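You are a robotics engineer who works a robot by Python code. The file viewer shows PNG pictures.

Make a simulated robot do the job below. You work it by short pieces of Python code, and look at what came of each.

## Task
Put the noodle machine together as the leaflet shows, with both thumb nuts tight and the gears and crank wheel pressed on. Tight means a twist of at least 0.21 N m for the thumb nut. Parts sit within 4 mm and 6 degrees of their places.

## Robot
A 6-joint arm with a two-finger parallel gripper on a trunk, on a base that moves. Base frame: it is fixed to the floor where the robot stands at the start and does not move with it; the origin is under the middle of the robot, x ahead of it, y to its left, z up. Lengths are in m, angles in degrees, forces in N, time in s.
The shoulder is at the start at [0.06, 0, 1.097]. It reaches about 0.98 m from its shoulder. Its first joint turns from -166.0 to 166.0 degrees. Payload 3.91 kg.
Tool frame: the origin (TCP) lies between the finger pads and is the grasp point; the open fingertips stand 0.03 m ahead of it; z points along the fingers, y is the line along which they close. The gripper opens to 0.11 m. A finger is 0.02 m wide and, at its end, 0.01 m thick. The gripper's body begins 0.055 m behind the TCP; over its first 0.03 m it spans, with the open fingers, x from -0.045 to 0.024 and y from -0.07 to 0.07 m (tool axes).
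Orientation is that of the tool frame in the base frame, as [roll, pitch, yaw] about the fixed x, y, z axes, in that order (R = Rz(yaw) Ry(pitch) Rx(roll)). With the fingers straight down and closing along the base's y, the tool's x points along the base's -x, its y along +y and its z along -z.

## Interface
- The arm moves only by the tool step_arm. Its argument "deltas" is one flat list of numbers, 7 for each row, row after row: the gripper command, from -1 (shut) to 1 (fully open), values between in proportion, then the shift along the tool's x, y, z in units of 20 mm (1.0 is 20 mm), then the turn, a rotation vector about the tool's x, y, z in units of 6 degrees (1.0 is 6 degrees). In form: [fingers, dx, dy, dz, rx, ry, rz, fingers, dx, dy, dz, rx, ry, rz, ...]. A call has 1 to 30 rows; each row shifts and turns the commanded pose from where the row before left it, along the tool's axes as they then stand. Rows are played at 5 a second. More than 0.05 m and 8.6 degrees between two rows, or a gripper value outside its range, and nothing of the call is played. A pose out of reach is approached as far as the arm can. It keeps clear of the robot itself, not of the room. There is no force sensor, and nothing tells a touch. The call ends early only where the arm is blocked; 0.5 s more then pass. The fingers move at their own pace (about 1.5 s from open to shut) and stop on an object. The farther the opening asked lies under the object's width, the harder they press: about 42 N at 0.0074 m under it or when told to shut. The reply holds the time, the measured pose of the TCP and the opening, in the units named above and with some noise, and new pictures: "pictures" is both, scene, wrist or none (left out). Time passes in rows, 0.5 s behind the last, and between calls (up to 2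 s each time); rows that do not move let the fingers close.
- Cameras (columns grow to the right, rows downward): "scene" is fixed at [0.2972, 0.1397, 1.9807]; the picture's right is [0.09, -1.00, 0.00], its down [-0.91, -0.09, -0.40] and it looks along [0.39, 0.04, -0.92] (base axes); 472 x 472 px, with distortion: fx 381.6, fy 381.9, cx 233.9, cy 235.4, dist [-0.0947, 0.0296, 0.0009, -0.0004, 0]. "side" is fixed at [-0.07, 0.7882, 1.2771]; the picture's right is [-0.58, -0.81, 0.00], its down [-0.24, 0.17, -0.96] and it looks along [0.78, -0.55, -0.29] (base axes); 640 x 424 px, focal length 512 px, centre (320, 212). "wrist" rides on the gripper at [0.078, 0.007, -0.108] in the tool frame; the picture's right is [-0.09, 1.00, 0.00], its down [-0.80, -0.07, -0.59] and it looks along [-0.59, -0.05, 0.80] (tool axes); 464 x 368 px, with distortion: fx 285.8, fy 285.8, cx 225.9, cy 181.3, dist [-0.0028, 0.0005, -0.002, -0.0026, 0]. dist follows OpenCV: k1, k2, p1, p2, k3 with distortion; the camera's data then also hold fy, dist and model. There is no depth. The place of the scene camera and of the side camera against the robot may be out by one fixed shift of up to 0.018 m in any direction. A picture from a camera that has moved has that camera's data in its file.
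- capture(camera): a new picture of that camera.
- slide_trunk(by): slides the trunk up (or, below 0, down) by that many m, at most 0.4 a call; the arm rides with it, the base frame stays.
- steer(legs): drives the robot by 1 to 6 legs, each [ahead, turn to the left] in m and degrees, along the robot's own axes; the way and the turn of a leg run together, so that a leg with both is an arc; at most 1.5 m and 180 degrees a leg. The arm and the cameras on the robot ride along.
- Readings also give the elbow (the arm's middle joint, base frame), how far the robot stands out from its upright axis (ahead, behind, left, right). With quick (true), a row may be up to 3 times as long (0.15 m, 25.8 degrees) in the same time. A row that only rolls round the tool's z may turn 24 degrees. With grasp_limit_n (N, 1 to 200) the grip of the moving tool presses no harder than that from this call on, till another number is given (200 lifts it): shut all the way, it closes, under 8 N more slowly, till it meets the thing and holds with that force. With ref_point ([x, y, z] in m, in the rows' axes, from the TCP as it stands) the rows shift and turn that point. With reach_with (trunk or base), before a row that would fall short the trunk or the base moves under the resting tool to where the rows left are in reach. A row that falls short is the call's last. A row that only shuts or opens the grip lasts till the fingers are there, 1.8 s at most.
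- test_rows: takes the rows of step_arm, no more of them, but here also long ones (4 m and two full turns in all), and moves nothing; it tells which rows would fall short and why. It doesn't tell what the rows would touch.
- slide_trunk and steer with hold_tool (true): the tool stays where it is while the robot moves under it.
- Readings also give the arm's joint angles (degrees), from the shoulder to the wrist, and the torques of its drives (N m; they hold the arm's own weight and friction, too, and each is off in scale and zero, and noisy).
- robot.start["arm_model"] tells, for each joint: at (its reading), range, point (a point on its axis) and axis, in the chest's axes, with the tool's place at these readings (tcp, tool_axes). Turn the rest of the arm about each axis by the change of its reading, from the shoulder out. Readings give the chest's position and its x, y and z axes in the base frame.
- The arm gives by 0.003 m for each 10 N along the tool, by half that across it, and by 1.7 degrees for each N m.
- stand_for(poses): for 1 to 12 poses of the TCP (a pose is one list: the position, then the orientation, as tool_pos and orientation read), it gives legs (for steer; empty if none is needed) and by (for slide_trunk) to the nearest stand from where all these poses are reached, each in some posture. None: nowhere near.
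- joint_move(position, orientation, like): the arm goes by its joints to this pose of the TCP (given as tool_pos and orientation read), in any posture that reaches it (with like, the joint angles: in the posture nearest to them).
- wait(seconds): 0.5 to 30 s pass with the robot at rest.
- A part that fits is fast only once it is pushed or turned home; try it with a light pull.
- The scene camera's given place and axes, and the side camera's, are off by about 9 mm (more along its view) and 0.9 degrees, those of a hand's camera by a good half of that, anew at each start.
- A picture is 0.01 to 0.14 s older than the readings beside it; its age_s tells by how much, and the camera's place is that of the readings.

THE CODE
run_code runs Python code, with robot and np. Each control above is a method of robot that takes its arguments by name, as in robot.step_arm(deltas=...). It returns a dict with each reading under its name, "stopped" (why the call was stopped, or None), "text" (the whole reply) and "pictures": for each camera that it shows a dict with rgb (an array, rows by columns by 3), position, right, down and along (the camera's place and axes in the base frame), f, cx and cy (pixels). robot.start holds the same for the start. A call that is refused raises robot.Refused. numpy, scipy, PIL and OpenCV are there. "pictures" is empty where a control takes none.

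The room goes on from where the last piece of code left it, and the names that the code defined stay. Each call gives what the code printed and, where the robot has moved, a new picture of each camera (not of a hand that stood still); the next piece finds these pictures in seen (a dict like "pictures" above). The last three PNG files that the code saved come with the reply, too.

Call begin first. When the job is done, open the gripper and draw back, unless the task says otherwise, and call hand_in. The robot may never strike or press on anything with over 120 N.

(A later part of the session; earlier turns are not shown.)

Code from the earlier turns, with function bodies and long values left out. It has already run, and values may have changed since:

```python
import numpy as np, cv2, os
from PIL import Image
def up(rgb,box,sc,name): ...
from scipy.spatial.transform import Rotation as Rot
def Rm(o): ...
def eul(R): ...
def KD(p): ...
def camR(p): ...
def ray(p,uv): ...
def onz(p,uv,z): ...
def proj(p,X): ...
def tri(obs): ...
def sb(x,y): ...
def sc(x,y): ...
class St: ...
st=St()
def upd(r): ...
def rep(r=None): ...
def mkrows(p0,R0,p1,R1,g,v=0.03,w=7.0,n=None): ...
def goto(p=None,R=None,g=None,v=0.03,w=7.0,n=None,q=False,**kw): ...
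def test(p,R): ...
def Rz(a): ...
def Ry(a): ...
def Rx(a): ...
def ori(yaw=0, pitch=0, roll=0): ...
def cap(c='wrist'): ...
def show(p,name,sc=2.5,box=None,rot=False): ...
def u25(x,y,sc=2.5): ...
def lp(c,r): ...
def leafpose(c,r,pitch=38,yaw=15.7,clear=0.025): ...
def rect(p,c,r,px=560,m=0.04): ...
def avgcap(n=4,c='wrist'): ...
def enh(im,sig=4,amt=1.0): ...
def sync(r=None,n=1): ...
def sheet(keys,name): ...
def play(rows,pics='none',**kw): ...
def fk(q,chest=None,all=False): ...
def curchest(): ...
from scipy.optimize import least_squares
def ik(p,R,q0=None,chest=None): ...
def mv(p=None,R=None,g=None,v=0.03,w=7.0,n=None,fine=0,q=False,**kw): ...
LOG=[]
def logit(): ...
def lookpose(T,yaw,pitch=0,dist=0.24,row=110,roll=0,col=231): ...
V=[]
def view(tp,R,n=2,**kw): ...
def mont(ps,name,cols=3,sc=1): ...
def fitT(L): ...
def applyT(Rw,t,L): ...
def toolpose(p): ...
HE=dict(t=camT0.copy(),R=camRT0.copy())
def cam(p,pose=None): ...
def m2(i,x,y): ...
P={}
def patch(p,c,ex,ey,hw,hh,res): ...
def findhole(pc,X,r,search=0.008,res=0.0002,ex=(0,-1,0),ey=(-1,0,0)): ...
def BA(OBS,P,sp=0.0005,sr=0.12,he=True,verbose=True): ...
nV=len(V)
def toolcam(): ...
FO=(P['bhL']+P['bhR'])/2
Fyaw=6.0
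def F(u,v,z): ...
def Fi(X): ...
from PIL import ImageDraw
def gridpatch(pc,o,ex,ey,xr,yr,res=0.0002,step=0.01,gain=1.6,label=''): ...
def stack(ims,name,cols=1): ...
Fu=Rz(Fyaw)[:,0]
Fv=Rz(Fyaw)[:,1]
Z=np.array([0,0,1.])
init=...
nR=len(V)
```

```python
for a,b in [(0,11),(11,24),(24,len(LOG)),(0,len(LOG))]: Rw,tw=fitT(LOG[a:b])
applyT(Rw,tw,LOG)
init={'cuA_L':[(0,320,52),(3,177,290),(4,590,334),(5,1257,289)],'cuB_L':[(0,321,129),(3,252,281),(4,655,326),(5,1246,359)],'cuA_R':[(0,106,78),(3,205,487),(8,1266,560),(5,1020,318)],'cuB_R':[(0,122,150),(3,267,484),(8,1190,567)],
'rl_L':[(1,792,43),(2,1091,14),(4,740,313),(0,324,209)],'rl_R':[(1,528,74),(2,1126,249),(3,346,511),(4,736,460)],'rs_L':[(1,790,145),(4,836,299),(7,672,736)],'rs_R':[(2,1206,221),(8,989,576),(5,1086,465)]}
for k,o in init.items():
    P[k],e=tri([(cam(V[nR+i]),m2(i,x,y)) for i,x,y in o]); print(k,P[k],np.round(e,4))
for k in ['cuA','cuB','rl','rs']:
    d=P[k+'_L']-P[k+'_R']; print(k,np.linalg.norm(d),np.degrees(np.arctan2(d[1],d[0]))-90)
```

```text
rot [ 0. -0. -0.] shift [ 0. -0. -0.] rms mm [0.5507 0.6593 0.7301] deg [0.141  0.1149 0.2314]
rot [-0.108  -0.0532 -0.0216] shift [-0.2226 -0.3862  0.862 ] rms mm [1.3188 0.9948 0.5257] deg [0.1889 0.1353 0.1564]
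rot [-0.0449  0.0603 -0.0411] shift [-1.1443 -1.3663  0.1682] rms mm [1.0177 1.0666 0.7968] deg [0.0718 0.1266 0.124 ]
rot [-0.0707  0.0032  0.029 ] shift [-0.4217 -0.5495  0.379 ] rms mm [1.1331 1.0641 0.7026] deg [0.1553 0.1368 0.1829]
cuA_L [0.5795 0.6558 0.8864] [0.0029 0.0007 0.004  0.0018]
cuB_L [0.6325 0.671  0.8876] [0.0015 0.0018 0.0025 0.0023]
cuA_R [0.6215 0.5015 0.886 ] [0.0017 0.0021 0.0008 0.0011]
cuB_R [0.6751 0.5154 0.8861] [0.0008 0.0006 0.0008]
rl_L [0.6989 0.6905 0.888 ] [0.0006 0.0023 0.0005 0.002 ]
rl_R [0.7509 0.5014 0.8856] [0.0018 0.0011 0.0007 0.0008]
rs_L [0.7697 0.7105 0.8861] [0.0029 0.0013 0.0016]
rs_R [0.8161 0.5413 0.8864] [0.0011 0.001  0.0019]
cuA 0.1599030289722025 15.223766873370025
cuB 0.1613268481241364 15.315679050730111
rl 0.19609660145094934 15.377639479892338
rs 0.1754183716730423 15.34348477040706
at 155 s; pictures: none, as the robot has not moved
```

```python
Tyaw=15.3; TO=np.array([0.6005,0.5786,0.0]); Tu=Rz(Tyaw)[:,0];Tv=Rz(Tyaw)[:,1]
def TT(u,v,z): return TO+Rz(Tyaw)@np.array([u,v,z],float)
def Ti(X): return Rz(Tyaw).T@(np.array(X)-TO)
for k in init: print(k,Ti(P[k]))
stack([gridpatch(cam(V[nR+i]),TT(0,0,0.886),Tv,Tu,(0.095,-0.095),(0.08,-0.025),res=0.0003,label=str(i),gain=1.1) for i in (0,3,6,5)],'a.png',2)
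stack([gridpatch(cam(V[nR+i]),TT(0,0,0.886),Tv,Tu,(0.095,-0.125),(0.23,0.095),res=0.00033,label=str(i),gain=1.1) for i in (1,2,7,0)],'b.png',2)
```

```text
cuA_L [0.0001 0.08   0.8864]
cuB_L [0.0553 0.0806 0.8876]
cuA_R [-0.0001 -0.0799  0.886 ]
cuB_R [ 0.0553 -0.0807  0.8861]
rl_L [0.1244 0.0819 0.888 ]
rl_R [ 0.1247 -0.1141  0.8856]
rs_L [0.198  0.0826 0.8861]
rs_R [ 0.1981 -0.0928  0.8864]
at 155 s; pictures: a.png, b.png
```

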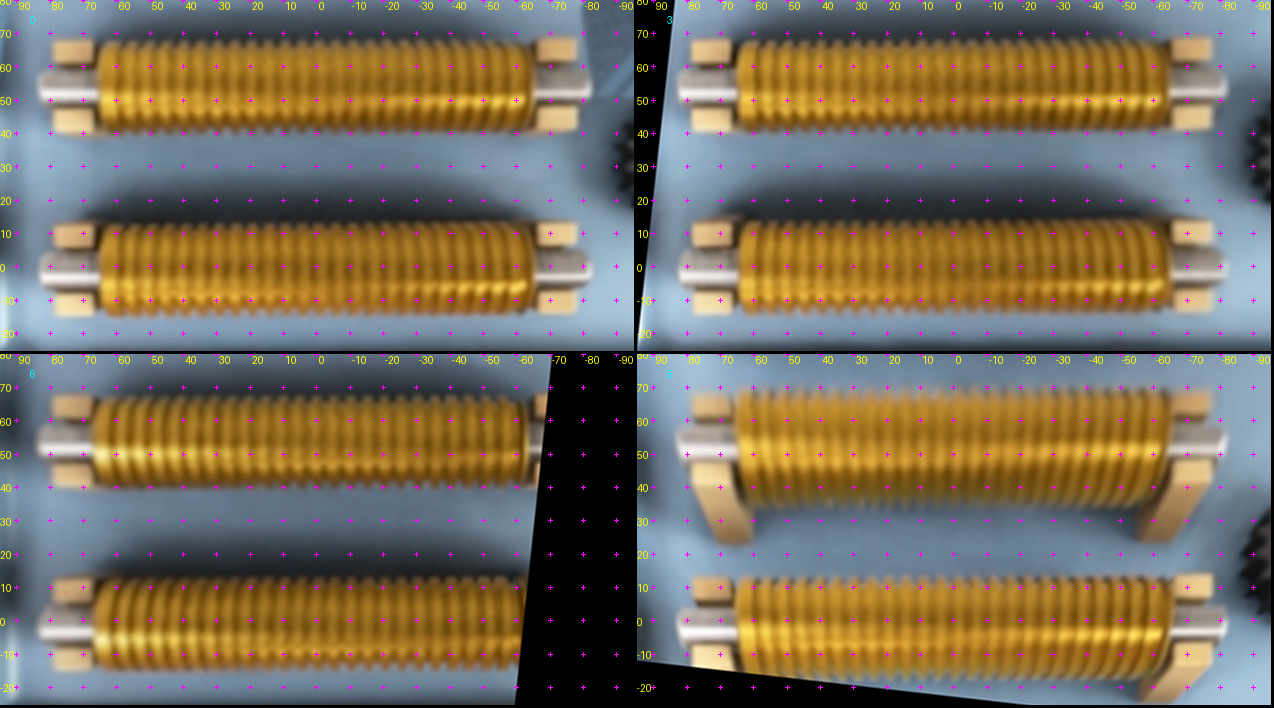

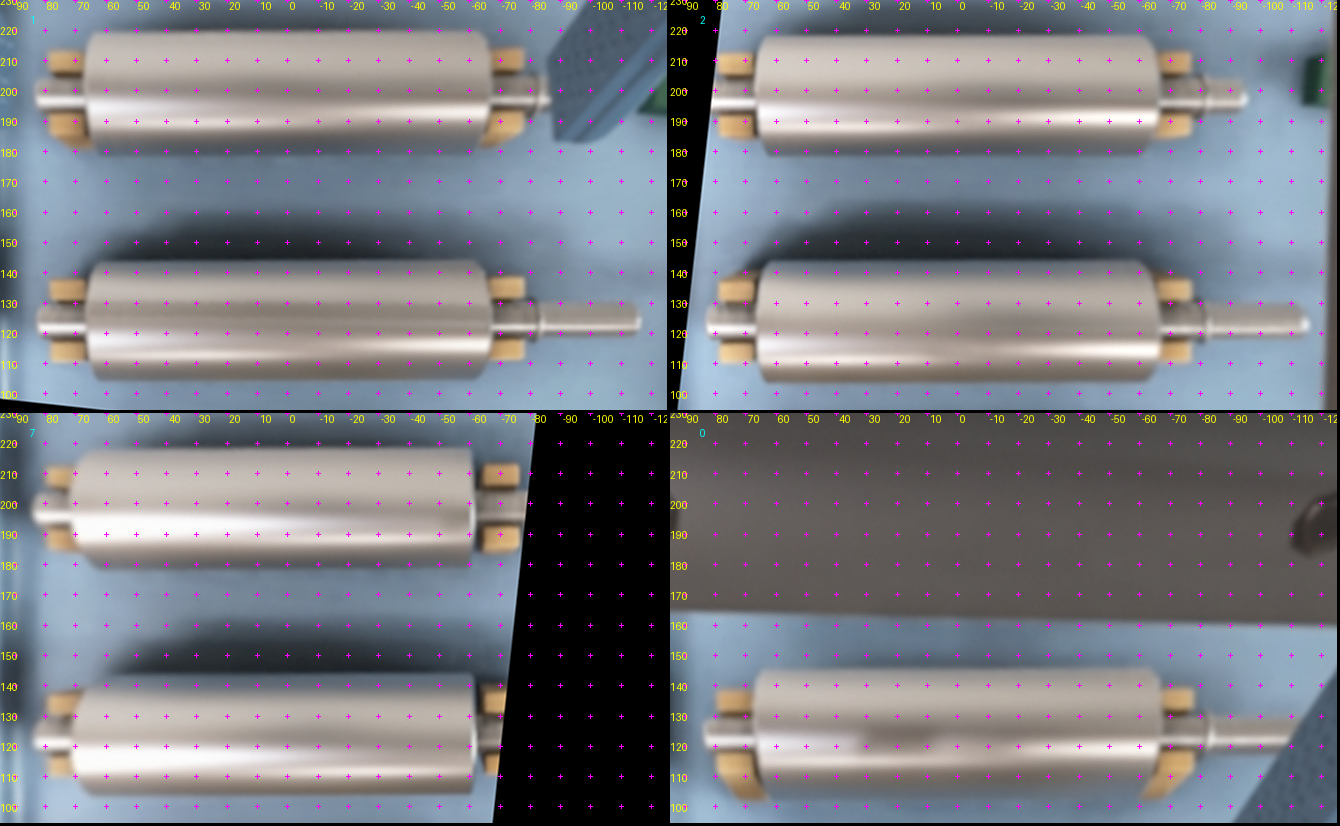

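```python
def G(w): return float(np.clip(2*w/0.11-1,-1,1))
def go(p=None,R=None,g=None,**kw):
    r=goto(p,R,g,**kw); logit(); return r
def snap(n=2):
    logit(); p=avgcap(n); p['li']=len(LOG)-1; p['w']=st.last['width']; V.append(p); return p
def big(pc,name,lines=(),pts=(),sc=3,box=(0,0,464,270),gain=1.3,ret=False):
    a=(np.clip(np.asarray(pc['rgb'])/255.,0,1)**(1/gain)*255).astype(np.uint8)[box[1]:box[3],box[0]:box[2]]
    a=cv2.resize(a,None,fx=sc,fy=sc,interpolation=cv2.INTER_CUBIC)
    f=lambda X: ((proj(pc,X)+.5-np.array(box[:2]))*sc-.5)
    for L in lines:
        col=(255,0,255)
        if isinstance(L,tuple): L,col=L
        L=np.array(L,float)
        if (((L-pc['position'])@np.array(pc['along']))<0.01).any(): continue
        cv2.polylines(a,[np.round(f(L)*16).astype(np.int32)],False,col,1,cv2.LINE_AA,4)
    for X in pts:
        u=f(X)[0]; cv2.drawMarker(a,(int(round(u[0])),int(round(u[1]))),(0,255,255),cv2.MARKER_CROSS,10,1)
    if ret: return a
    Image.fromarray(a).save(name)
def circ(c,ax,r,n=40):
    ax=np.array(ax,float);ax/=np.linalg.norm(ax); a=np.cross(ax,[0.3,0.5,0.81]);a/=np.linalg.norm(a);b=np.cross(ax,a)
    t=np.linspace(0,2*np.pi,n+1)[:,None]; return np.array(c)+r*(np.cos(t)*a+np.sin(t)*b)
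def cyl(pc,c,ax,r,a0,a1):
    c=np.array(c);ax=np.array(ax); d=pc['position']-c; d=d-ax*(d@ax); D=np.linalg.norm(d); d/=D; e=np.cross(ax,d)
    cs=r/D; sn=np.sqrt(max(0,1-cs*cs))
    return [circ(c+ax*a0,ax,r),circ(c+ax*a1,ax,r)]+[np.linspace(c+ax*a0,c+ax*a1,8)+r*(cs*d+s_*sn*e) for s_ in(-1,1)]
RP=ori(Tyaw-90)
go(st.p+[0,0,0.03])
cA=TT(-0.0003,0.0005,0.886)
go(cA+[0,0,0.10],RP,G(0.046)); go(cA+[0,0,0.055],v=0.015)
p=snap(); pc=cam(p); big(pc,'a.png',cyl(pc,cA,Tv,0.0137,-0.0625,0.0625)+cyl(pc,cA,Tv,0.006,-0.082,0.082))
```

```text
t 156.1 pos [0.7039, 0.5173, 1.0515] ori [179.9, 19.8, -76.1] w 0.1097 err mm [ 0.   0.4 -0.8] deg [-0.1  0.  -0.1] stop None
t 161.7 pos [0.6002, 0.5778, 0.9845] ori [-179.7, -0.2, 105.1] w 0.0462 err mm [ 0.1 -1.2 -1.5] deg [ 0.1  0.3 -0.2] stop None
t 162.8 pos [0.5997, 0.5783, 0.9398] ori [-179.8, -0.2, 105.2] w 0.0462 err mm [-0.4 -0.7 -1.2] deg [ 0.1  0.2 -0.1] stop None
at 163 s; pictures: scene, wrist, side, a.png
```

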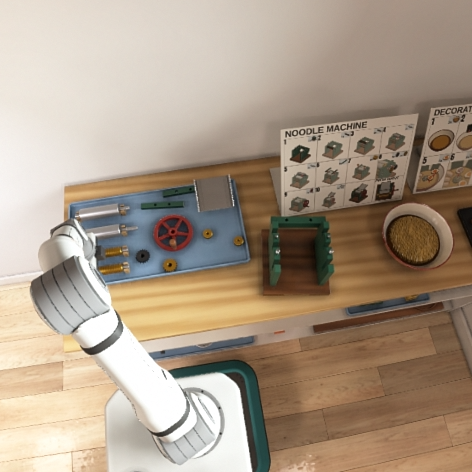

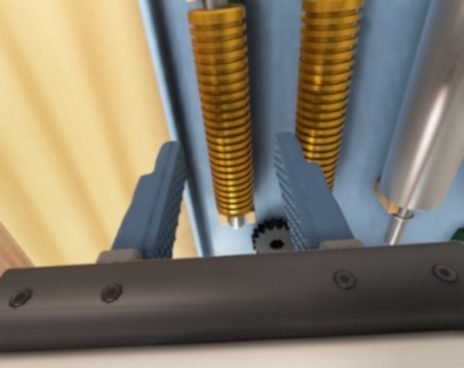

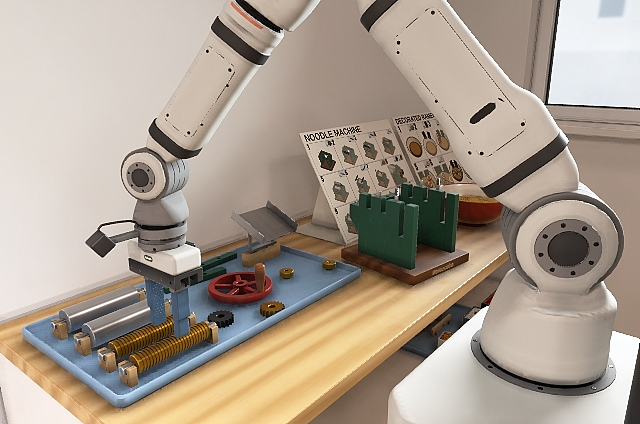

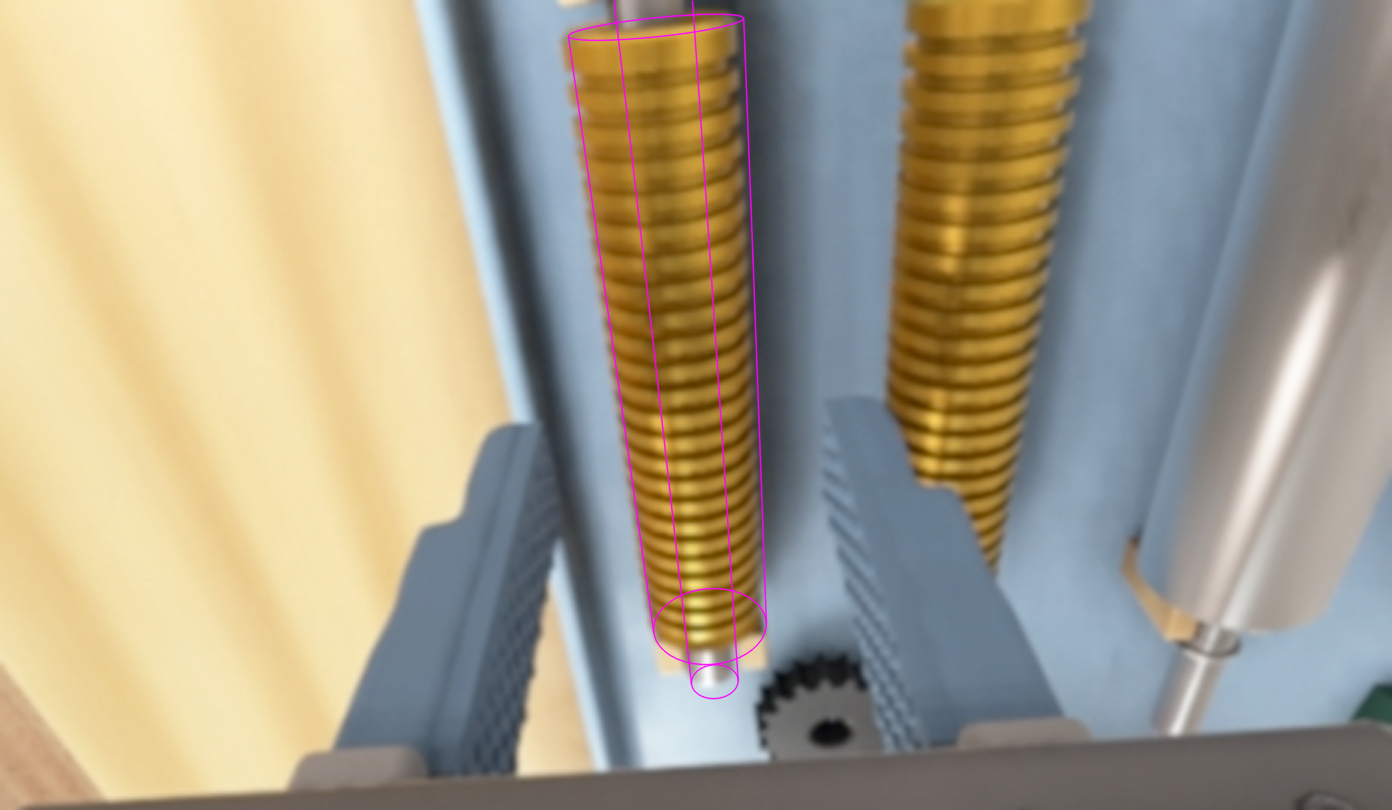

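```python
def rollers(pc,z,L=0.062,v0=0.0008):
    o=[]
    for u,r,a in[(-0.0005,.0135,-.082),(0.0545,.0135,-.082),(0.1245,.02,-.115),(0.199,.02,-.094)]:
        c=TT(u,v0,z); o+=cyl(pc,c,Tv,r,-L,L)+[circ(c+Tv*0.082,Tv,0.006),circ(c+Tv*a,Tv,0.006 if r<.015 else .005)]
    return o
z=0.883
stack([big(cam(V[i]),'',rollers(cam(V[i]),z),sc=3,box=b,ret=True) for i,b in[(nR+4,(90,0,420,210)),(nR+8,(40,0,370,190)),(len(V)-1,(150,0,464,250))]],'a.png')
```

```text
at 163 s; pictures: none, as the robot has not moved
```

View /workdir/runs/start0/a.png

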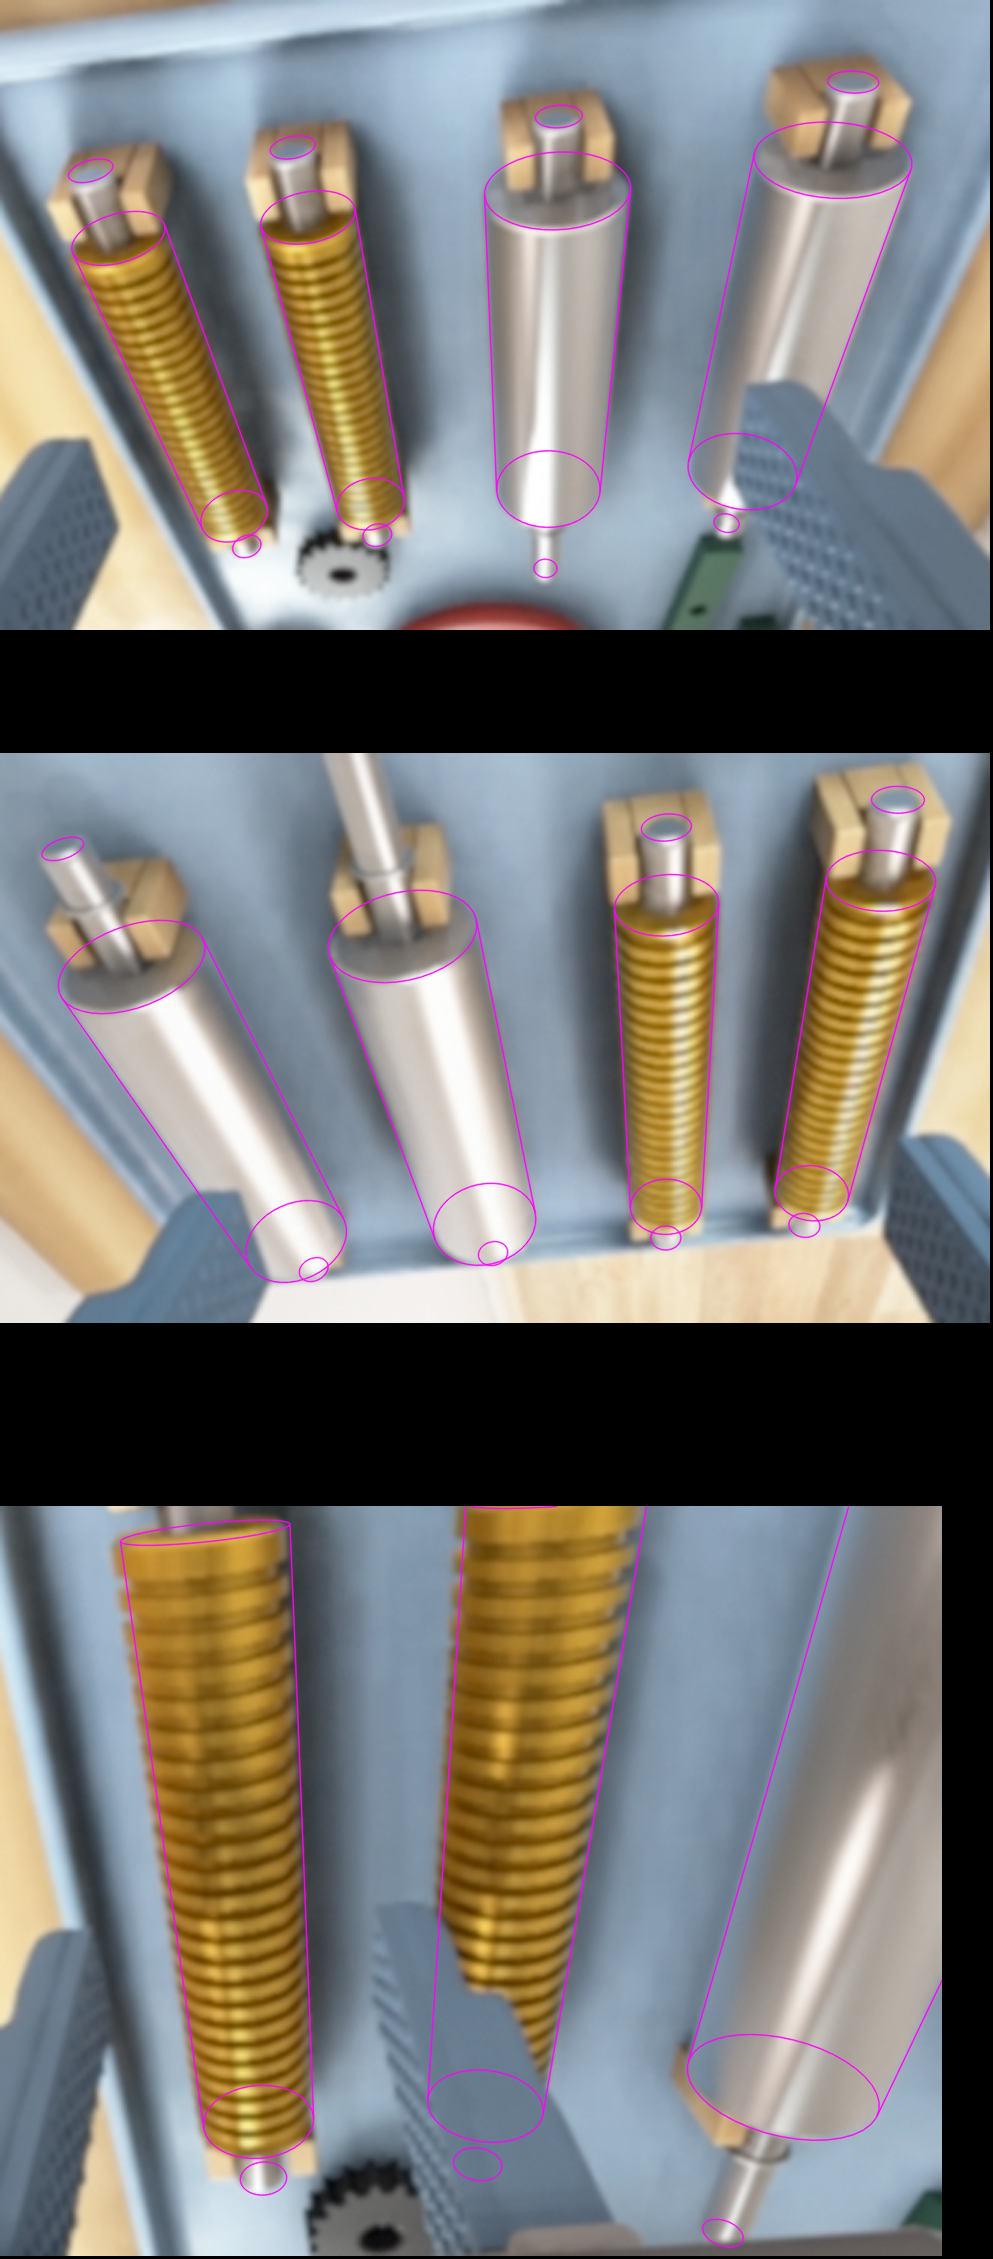

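```python
stack([gridpatch(cam(V[i]),TT(0,0,0.872),Tv,Tu,(0.11,0.0),(0.0,-0.05),res=0.0002,label=str(i),gain=1.1) for i in (nR+0,nR+3,nR+6,nR+4,nR+8,len(V)-1)],'a.png',2)
print([Ti(cam(V[i])['position']) for i in (nR+0,nR+3,nR+6,nR+4,nR+8,len(V)-1)])
```

```text
[array([0.0223, 0.0148, 1.1194]), array([0.0357, 0.0228, 1.1197]), array([ 0.0296, -0.0211,  1.118 ]), array([0.0916, 0.1923, 1.1071]), array([ 0.0765, -0.1944,  1.0908]), array([0.004 , 0.0774, 1.0418])]
at 163 s; pictures: a.png
```

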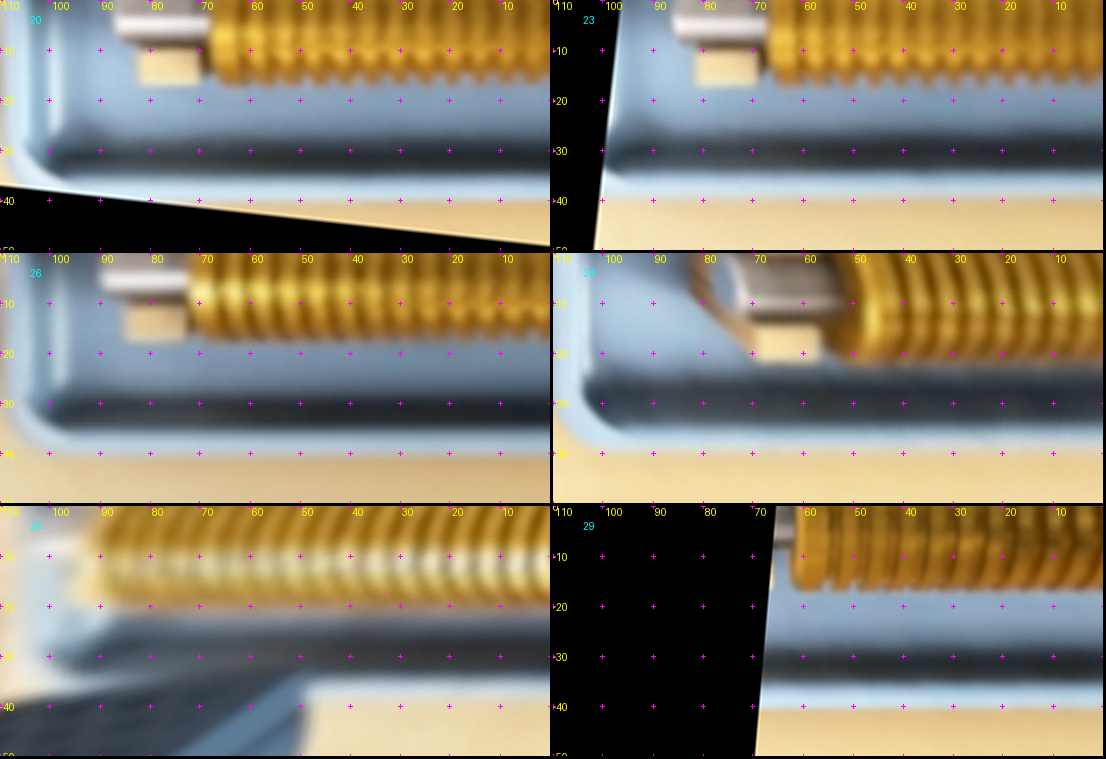

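```python
def grip(g,lim=None,n=3):
    kw={} if lim is None else dict(grasp_limit_n=lim)
    r=play([[g,0,0,0,0,0,0]]*n,**kw); rep(r); return r
cA=TT(-0.0008,0.0008,0.883)
go(cA+[0,0,0.05],RP,G(0.040),n=2)
go(cA+[0,0,0.019],v=0.008)
tq0=st.last['joint torques']
grip(-1)
p=snap(); pc=cam(p); a=big(pc,'',cyl(pc,cA,Tv,0.0137,-0.062,0.062),ret=True,sc=2.5)
go(st.p+[0,0,0.03],v=0.008); go(st.p+[0,0,0.05],v=0.02)
print(tq0,st.last['joint torques'])
p=snap(); tc=dict(toolcam(),rgb=p['rgb']); b=big(tc,'',cyl(tc,[0,0,0.019],np.array([1.,0,0]),0.0137,-0.062,0.062)+cyl(tc,[0,0,0.019],np.array([1.,0,0]),0.006,-0.082,0.082),ret=True,sc=2.5)
stack([a,b],'a.png')
```

```text
t 163.7 pos [0.5995, 0.5777, 0.9316] ori [-179.8, -0.2, 105.2] w 0.0402 err mm [-0.  -1.5 -1.4] deg [ 0.1  0.2 -0.1] stop None
t 164.8 pos [0.5989, 0.5779, 0.9018] ori [-179.8, -0.2, 105.2] w 0.0402 err mm [-0.6 -1.3 -0.2] deg [ 0.1  0.2 -0.1] stop None
t 166.0 pos [0.5989, 0.5781, 0.9014] ori [-179.8, -0.2, 105.2] w 0.0272 err mm [-0.6 -1.1 -0.6] deg [ 0.1  0.2 -0.1] stop None
t 167.4 pos [0.6, 0.579, 0.9314] ori [-179.7, -0.2, 105.2] w 0.0272 err mm [ 0.5 -0.2 -0.6] deg [ 0.1  0.3 -0.1] stop None
t 168.6 pos [0.5995, 0.5794, 0.9817] ori [-179.7, -0.2, 105.2] w 0.0272 err mm [-0.   0.2 -0.3] deg [ 0.1  0.3 -0.1] stop None
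[-0.03, -20.15, 0.14, -5.9, -0.09, -0.07, 0.03] [-0.15, -22.12, -0.02, -8.25, -0.08, -0.03, 0.08]
at 169 s; pictures: scene, wrist, side, a.png
```

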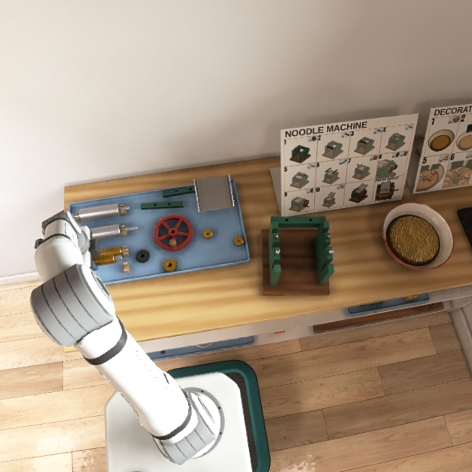

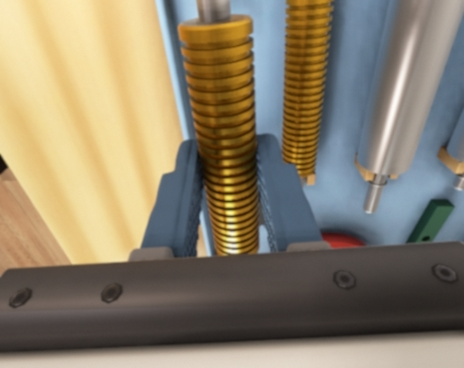

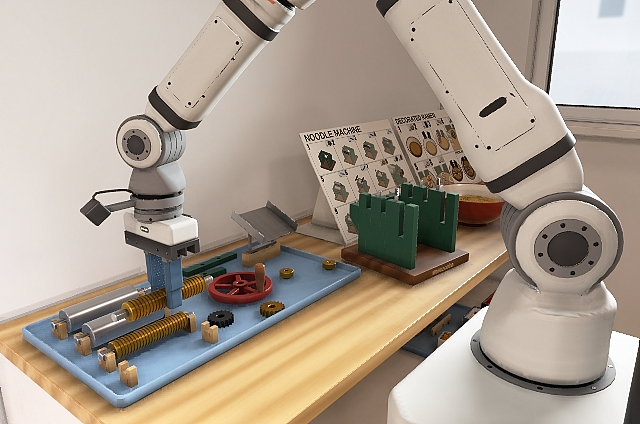

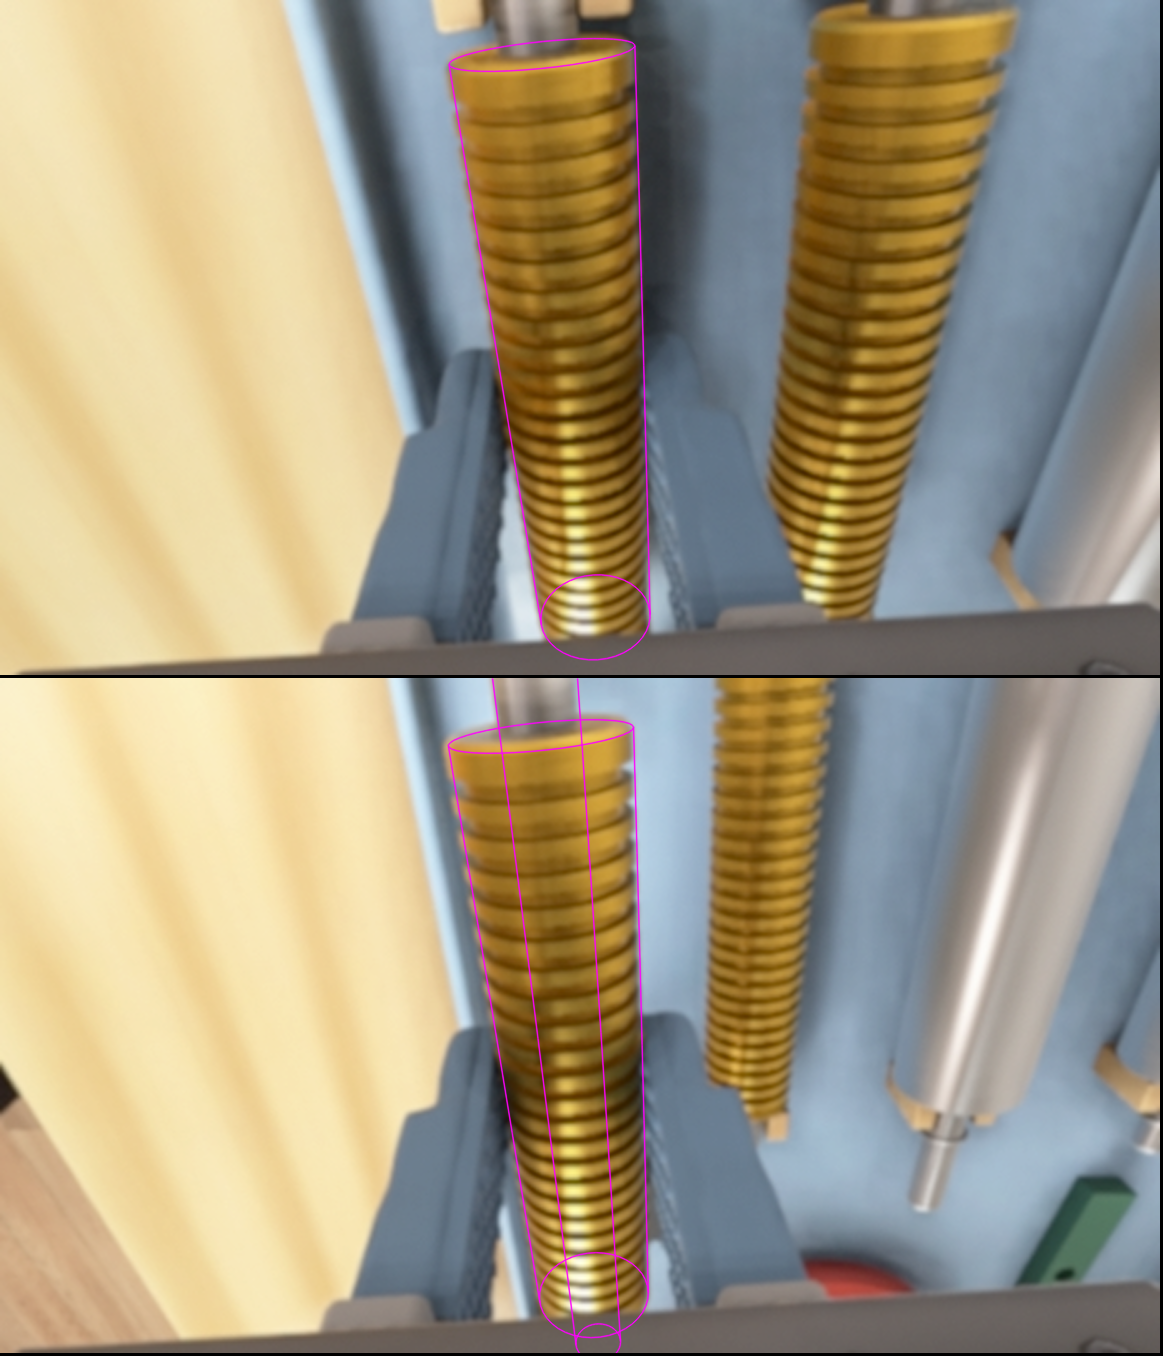

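```python
ZT=1.0095
def frame_lines():
    o=[]
    blocks=[(-.1655,-.1435),(-.1305,-.0943),(-.0815,-.0525),(-.0397,-.018)]
    for sg in(1,-1):
        for a,b in blocks:
            o.append([F(a,sg*.064,ZT),F(b,sg*.064,ZT),F(b,sg*.0797,ZT),F(a,sg*.0797,ZT),F(a,sg*.064,ZT)])
        for a,b,z in[(-.1435,-.1305,.9395),(-.0943,-.0815,.9795),(-.0525,-.0397,.9795)]:
            o.append([F(a,sg*.064,ZT),F(a,sg*.064,z),F(b,sg*.064,z),F(b,sg*.064,ZT)])
        o.append(circ(F(-.114,sg*.072,1.035),Z,.004)); o.append(circ(F(-.069,sg*.072,1.024),Z,.004)); o.append(circ(F(0,sg*.035,.9796),Z,.004))
    return o
RF=ori(Fyaw-90)
go(st.p+[0,0,0.12],v=0.03)
go(F(-0.137,0.0,1.11),RF,v=0.03)
go(F(-0.137,0.0,1.055),v=0.012)
p=snap(); pc=cam(p); big(pc,'a.png',frame_lines())
```

```text
t 169.9 pos [0.6001, 0.5779, 1.1039] ori [179.9, -0.2, 105.3] w 0.0272 err mm [ 0.6 -1.3  1.9] deg [ 0.2 -0.  -0. ] stop None
t 174.4 pos [0.6451, -0.0073, 1.1113] ori [-179.8, 0.0, 96.1] w 0.0272 err mm [-0.4 -1.7  1.3] deg [-0.   0.2  0.1] stop None
t 176.0 pos [0.6444, -0.0088, 1.0548] ori [-179.8, 0.0, 96.0] w 0.0272 err mm [-1.1 -3.2 -0.2] deg [-0.   0.2 -0. ] stop None
at 176 s; pictures: scene, wrist, side, a.png
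```

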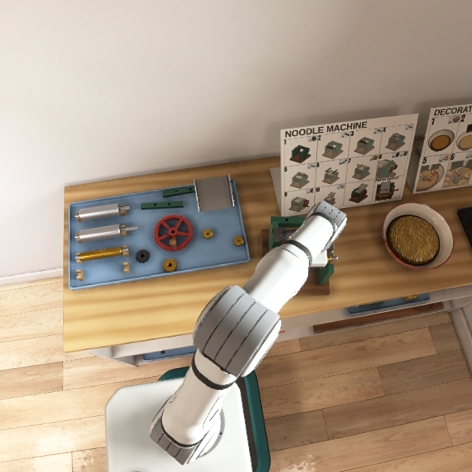

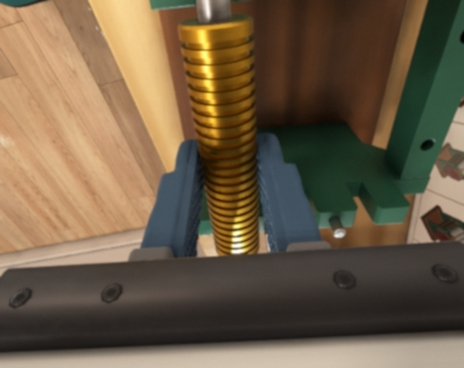

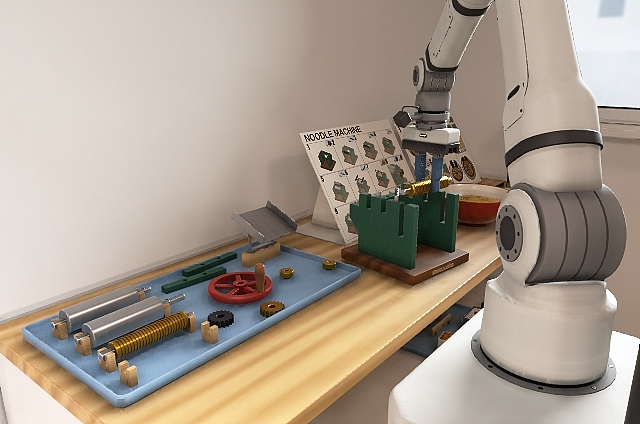

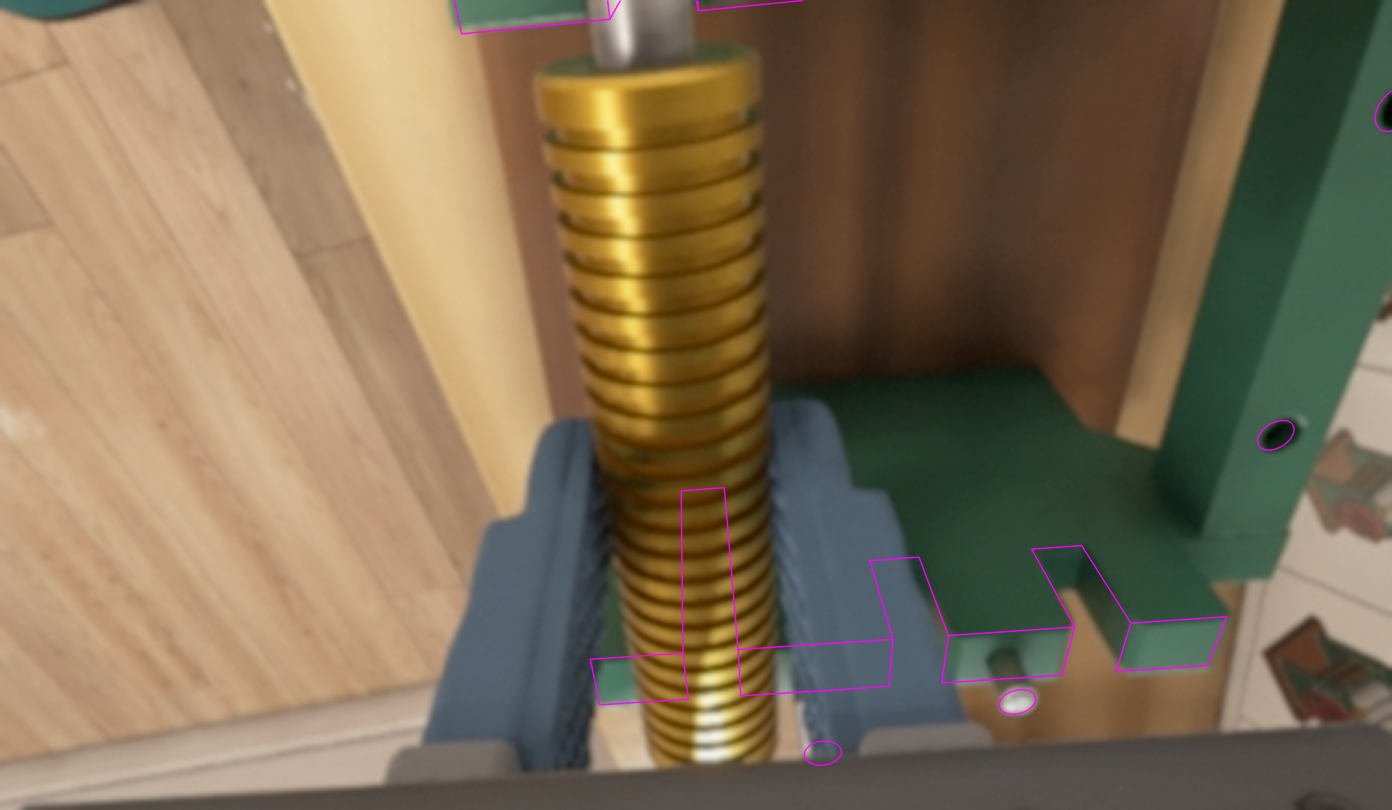

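```python
from scipy.ndimage import map_coordinates
def boxpts(x,y,z): return np.array([[a,b,c] for a in x for b in y for c in z])
def gmask(w,held=()):
    tc=toolcam(); m=np.zeros((368,464),np.uint8)
    cv2.fillPoly(m,[np.array([[0,262],[464,235],[464,368],[0,368]])],1)
    for sg in(1,-1):
        for b in (boxpts((-.011,.011),(sg*w/2,sg*(w/2+.0125)),(.031,.0)),boxpts((-.011,.011),(sg*w/2,sg*(w/2+.018)),(.008,-.05))):
            cv2.fillConvexPoly(m,cv2.convexHull(proj(tc,b).astype(np.int32)),1)
    for h in held: cv2.fillConvexPoly(m,cv2.convexHull(np.clip(proj(tc,h),-2000,2000).astype(np.int32)),1)
    return cv2.dilate(m,np.ones((7,7),np.uint8))
def edgepts(lines,ds=0.002,trim=0.002):
    X=[];D=[]
    for L in lines:
        L=np.array(L,float)
        if len(L)>12:
            for i in range(0,len(L)-1,3): X.append(L[i]); D.append(L[i+1]-L[i-1 if i else -2])
            continue
        for a,b in zip(L[:-1],L[1:]):
            l=np.linalg.norm(b-a)
            for t in np.arange(trim,l-trim+1e-9,ds): X.append(a+(b-a)*t/l); D.append(b-a)
    D=np.array(D); return np.array(X),D/np.linalg.norm(D,axis=1)[:,None]
def edgesearch(img,uv,nr,rng):
    ts=np.arange(-rng-1,rng+1.01,0.25); tg=np.c_[-nr[:,1],nr[:,0]]
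    prof=0
    for k in(-1,0,1):
        xy=uv[:,None,:]+ts[None,:,None]*nr[:,None,:]+k*tg[:,None,:]
        prof=prof+np.stack([map_coordinates(img[...,c],[xy[...,1],xy[...,0]],order=2,mode='nearest') for c in range(3)],-1)/3
    g=np.linalg.norm(prof[:,4:]-prof[:,:-4],axis=2); t=ts[2:-2]
    j=g.argmax(1); ok=(j>0)&(j<g.shape[1]-1); j=np.clip(j,1,g.shape[1]-2); i=np.arange(len(j))
    a,b,c=g[i,j-1],g[i,j],g[i,j+1]; off=0.5*(a-c)/np.minimum(a-2*b+c,-1e-6)
    return t[j]+0.25*np.clip(off,-1,1),b*ok
def locate(p,lines,held=(),sp=0.0015,sr=0.15,rngs=(4,2.5,1.5),thr=4,verbose=True):
    tp0,R0=toolpose(p); X,D=edgepts(lines); m=gmask(p['w'],held); img=np.asarray(p['rgb'],np.float32); x=np.zeros(6)
    pose=lambda x:(tp0+x[:3],Rot.from_rotvec(x[3:]).as_matrix()@R0)
    for rng in rngs:
        pc=cam(p,pose(x)); uv=proj(pc,X); t=proj(pc,X+D*1e-4)-uv; t/=np.linalg.norm(t,axis=1)[:,None]; nr=np.c_[-t[:,1],t[:,0]]
        ok=(uv[:,0]>4)&(uv[:,0]<459)&(uv[:,1]>4)&(uv[:,1]<300)&((X-pc['position'])@pc['along']>0.02); ii=np.where(ok)[0]; ii=ii[m[uv[ii,1].astype(int),uv[ii,0].astype(int)]==0]
        d,g=edgesearch(img,uv[ii],nr[ii],rng); k=g>thr; ii=ii[k]; tgt=uv[ii]+d[k,None]*nr[ii]
        f=lambda x: np.r_[((proj(cam(p,pose(x)),X[ii])-tgt)*nr[ii]).sum(1)/0.8,x[:3]/sp,np.degrees(x[3:])/sr]
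        o=least_squares(f,x,x_scale=0.001,loss='soft_l1',f_scale=1.0); x=o.x
    p['pose']=pose(x); l=LOG[p['li']]
    sd=np.sqrt(np.diag(np.linalg.inv(o.jac.T@o.jac)))
    if verbose: print('loc n',len(ii),'rms px %.2f'%(o.fun[:len(ii)].std()*.8),'TCP in frame mm',np.round(Fi(p['pose'][0])*1e3,1),'+-',np.round(sd[:3]*1e3,1),'minus cmd (frame)',np.round(Rz(Fyaw).T@(p['pose'][0]-l['cp'])*1e3,1),'rot',np.round(Rz(Fyaw).T@np.degrees(Rot.from_matrix(p['pose'][1]@l['cR'].T).as_rotvec()),2))
    return p['pose']
def frame_edges():
    o=[]
    blocks=[(-.1655,-.1435),(-.1305,-.0943),(-.0815,-.0525),(-.0397,-.018)]
    for sg in(1,-1):
        for a,b in blocks:
            o.append([F(a+.001,sg*.064,ZT),F(b-.001,sg*.064,ZT)]); o.append([F(a+.001,sg*.0797,ZT),F(b-.001,sg*.0797,ZT)])
        for a,b,z in[(-.1435,-.1305,.9395),(-.0943,-.0815,.9795),(-.0525,-.0397,.9795)]:
            o.append([F(a,sg*.064,ZT-.003),F(a,sg*.064,z)]);o.append([F(b,sg*.064,z),F(b,sg*.064,ZT-.003)])
        o.append([F(-.1655,sg*.064,ZT),F(-.1655,sg*.0797,ZT)]); o.append([F(-.018,sg*.064,ZT),F(-.018,sg*.0797,ZT)]); o.append([F(-.1655,sg*.064,ZT),F(-.1655,sg*.064,.90)])
        o.append(circ(F(0,sg*.035,.9796),Z,.004))
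    o.append([F(-.0105,-.06,.9796),F(-.0105,.06,.9796)]); o.append([F(.0105,-.06,.9796),F(.0105,.06,.9796)])
    return o
EX=np.array([1.,0,0]);EY=np.array([0,1.,0])
def heldcyl(r,z=0.019): return [np.vstack([circ([-.062,0,z],EX,r),circ([.062,0,z],EX,r)]),np.vstack([circ([0,0,z],EX,.006),circ([.082,0,z],EX,.006)])]
for i in range(nV,nV+10):
    q=dict(V[i],w=.11); old=V[i]['pose']; new=locate(q,frame_edges(),verbose=False); print(i,np.round(Rz(Fyaw).T@(new[0]-old[0])*1e3,2),np.round(np.degrees(Rot.from_matrix(new[1]@old[1].T).as_rotvec()),2))
locate(p,frame_edges(),heldcyl(.014)); big(cam(p),'b.png',frame_edges())
```

```text
10 [ 0.31 -0.53 -1.09] [ 0.01 -0.15  0.02]
11 [-0.03  0.51  1.01] [-0.19  0.14 -0.2 ]
12 [ 1.56  1.88 -1.42] [-0.81  0.1  -0.28]
13 [ 1.18  0.23 -2.68] [-0.5   0.07 -0.22]
14 [-0.19 -0.71 -2.18] [ 0.24 -0.28 -0.12]
15 [-0.85 -0.63 -0.63] [ 0.13 -0.28 -0.09]
16 [-0.14 -0.8  -1.48] [ 0.25 -0.21 -0.07]
17 [ 0.74 -0.17 -1.81] [ 0.1  -0.12  0.  ]
18 [-0.13 -0.23 -1.41] [ 0.16 -0.17 -0.44]
19 [ 0.42 -0.74 -2.51] [ 0.57  0.04 -0.03]
loc n 169 rms px 0.61 TCP in frame mm [-137.    -1.7 1053.8] +- [0.3 0.1 0.4] minus cmd (frame) [-0.  -1.7 -1.2] rot [ 0.12  0.26 -0.23]
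at 176 s; pictures: b.png
```

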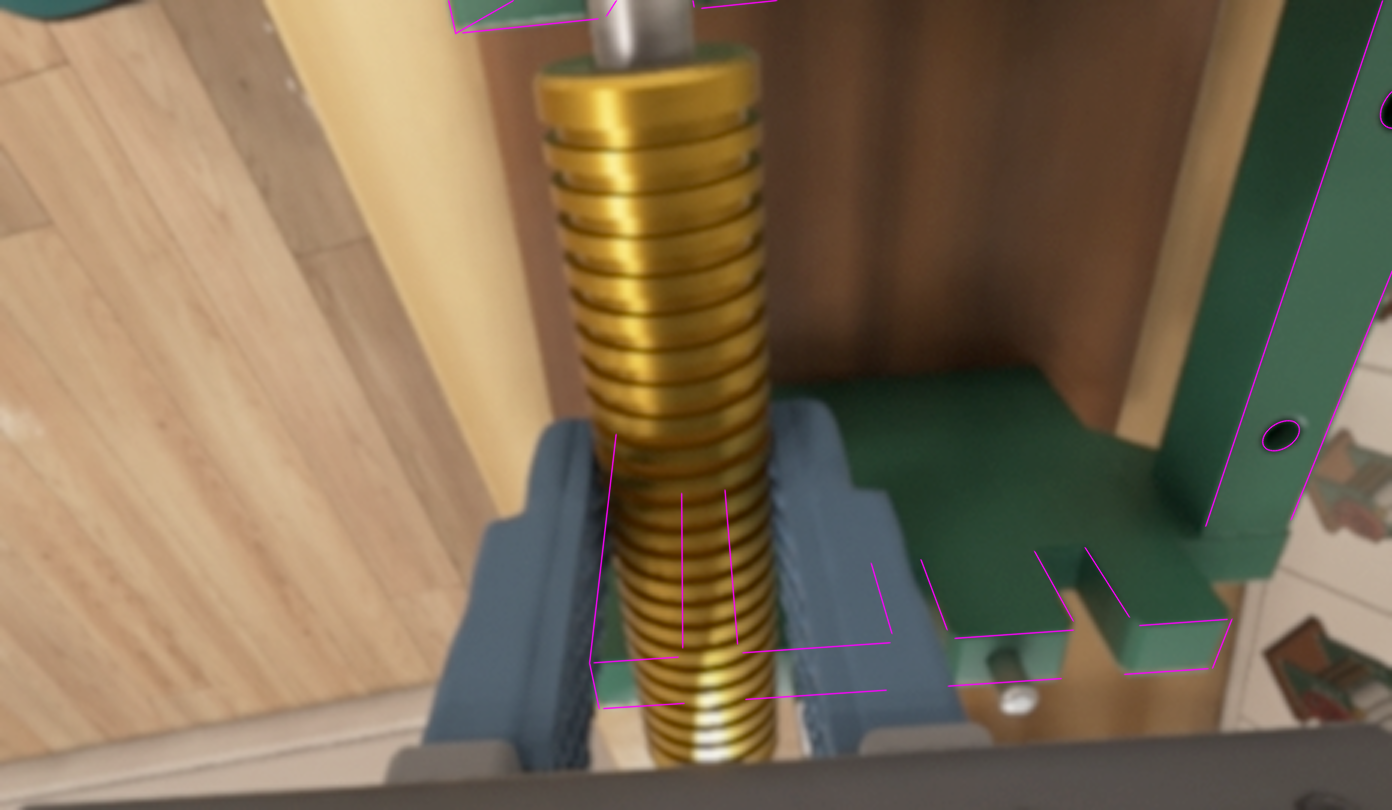

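```python
def frame_edges():
    o=[]
    blocks=[(-.1655,-.1435),(-.1305,-.0943),(-.0815,-.0525),(-.0397,-.018)]
    for sg in(1,-1):
        for a,b in blocks:
            o.append([F(a+.001,sg*.064,ZT),F(b-.001,sg*.064,ZT)]); o.append([F(a+.001,sg*.0797,ZT),F(b-.001,sg*.0797,ZT)])
        o.append([F(-.1655,sg*.064,ZT),F(-.1655,sg*.0797,ZT)]); o.append([F(-.018,sg*.064,ZT),F(-.018,sg*.0797,ZT)])
        o.append(circ(F(0,sg*.035,.9796),Z,.004))
    o.append([F(-.01,-.06,.9796),F(-.01,.06,.9796)]); o.append([F(.01,-.06,.9796),F(.01,.06,.9796)])
    return o
for i in range(nV,nV+10):
    q=dict(V[i],w=.11); old=V[i]['pose']; new=locate(q,frame_edges(),verbose=False); print(i,np.round(Rz(Fyaw).T@(new[0]-old[0])*1e3,2),np.round(np.degrees(Rot.from_matrix(new[1]@old[1].T).as_rotvec()),2))
go(F(-0.137,0.0018,1.045),v=0.006)
p=snap(); locate(p,frame_edges(),heldcyl(.014)); pc=cam(p); big(pc,'a.png',frame_lines()); print(st.last['joint torques'])
```

```text
10 [ 2.28 -0.57 -1.43] [0.   0.27 0.05]
11 [1.39 0.26 0.49] [-0.15  0.25 -0.13]
12 [ 2.74  1.64 -0.87] [-0.7   0.55 -0.4 ]
13 [ 2.56  0.03 -0.63] [-0.01  0.64 -0.41]
14 [ 0.61 -0.26 -2.01] [-0.09  0.01  0.  ]
15 [ 0.34 -0.69 -0.77] [ 0.09  0.16 -0.23]
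16 [ 1.63 -0.39 -1.87] [-0.03  0.42 -0.04]
17 [ 1.56 -0.09 -1.74] [ 0.07  0.13 -0.03]
18 [ 2.83  0.29 -1.25] [-0.17  0.86 -0.25]
19 [ 1.5  -0.27 -0.43] [-0.08  0.42  0.06]
t 176.8 pos [0.6444, -0.0049, 1.0461] ori [-179.8, 0.0, 96.1] w 0.0272 err mm [-0.9 -1.1  1.1] deg [-0.   0.2  0.1] stop None
loc n 130 rms px 0.86 TCP in frame mm [-136.8    0.6 1044.2] +- [0.3 0.1 0.5] minus cmd (frame) [ 0.2 -1.2 -0.8] rot [ 0.56  0.38 -0.09]
[0.16, -20.67, 0.01, -9.32, 0.0, 0.07, -0.02]
at 177 s; pictures: scene, wrist, side, a.png
```

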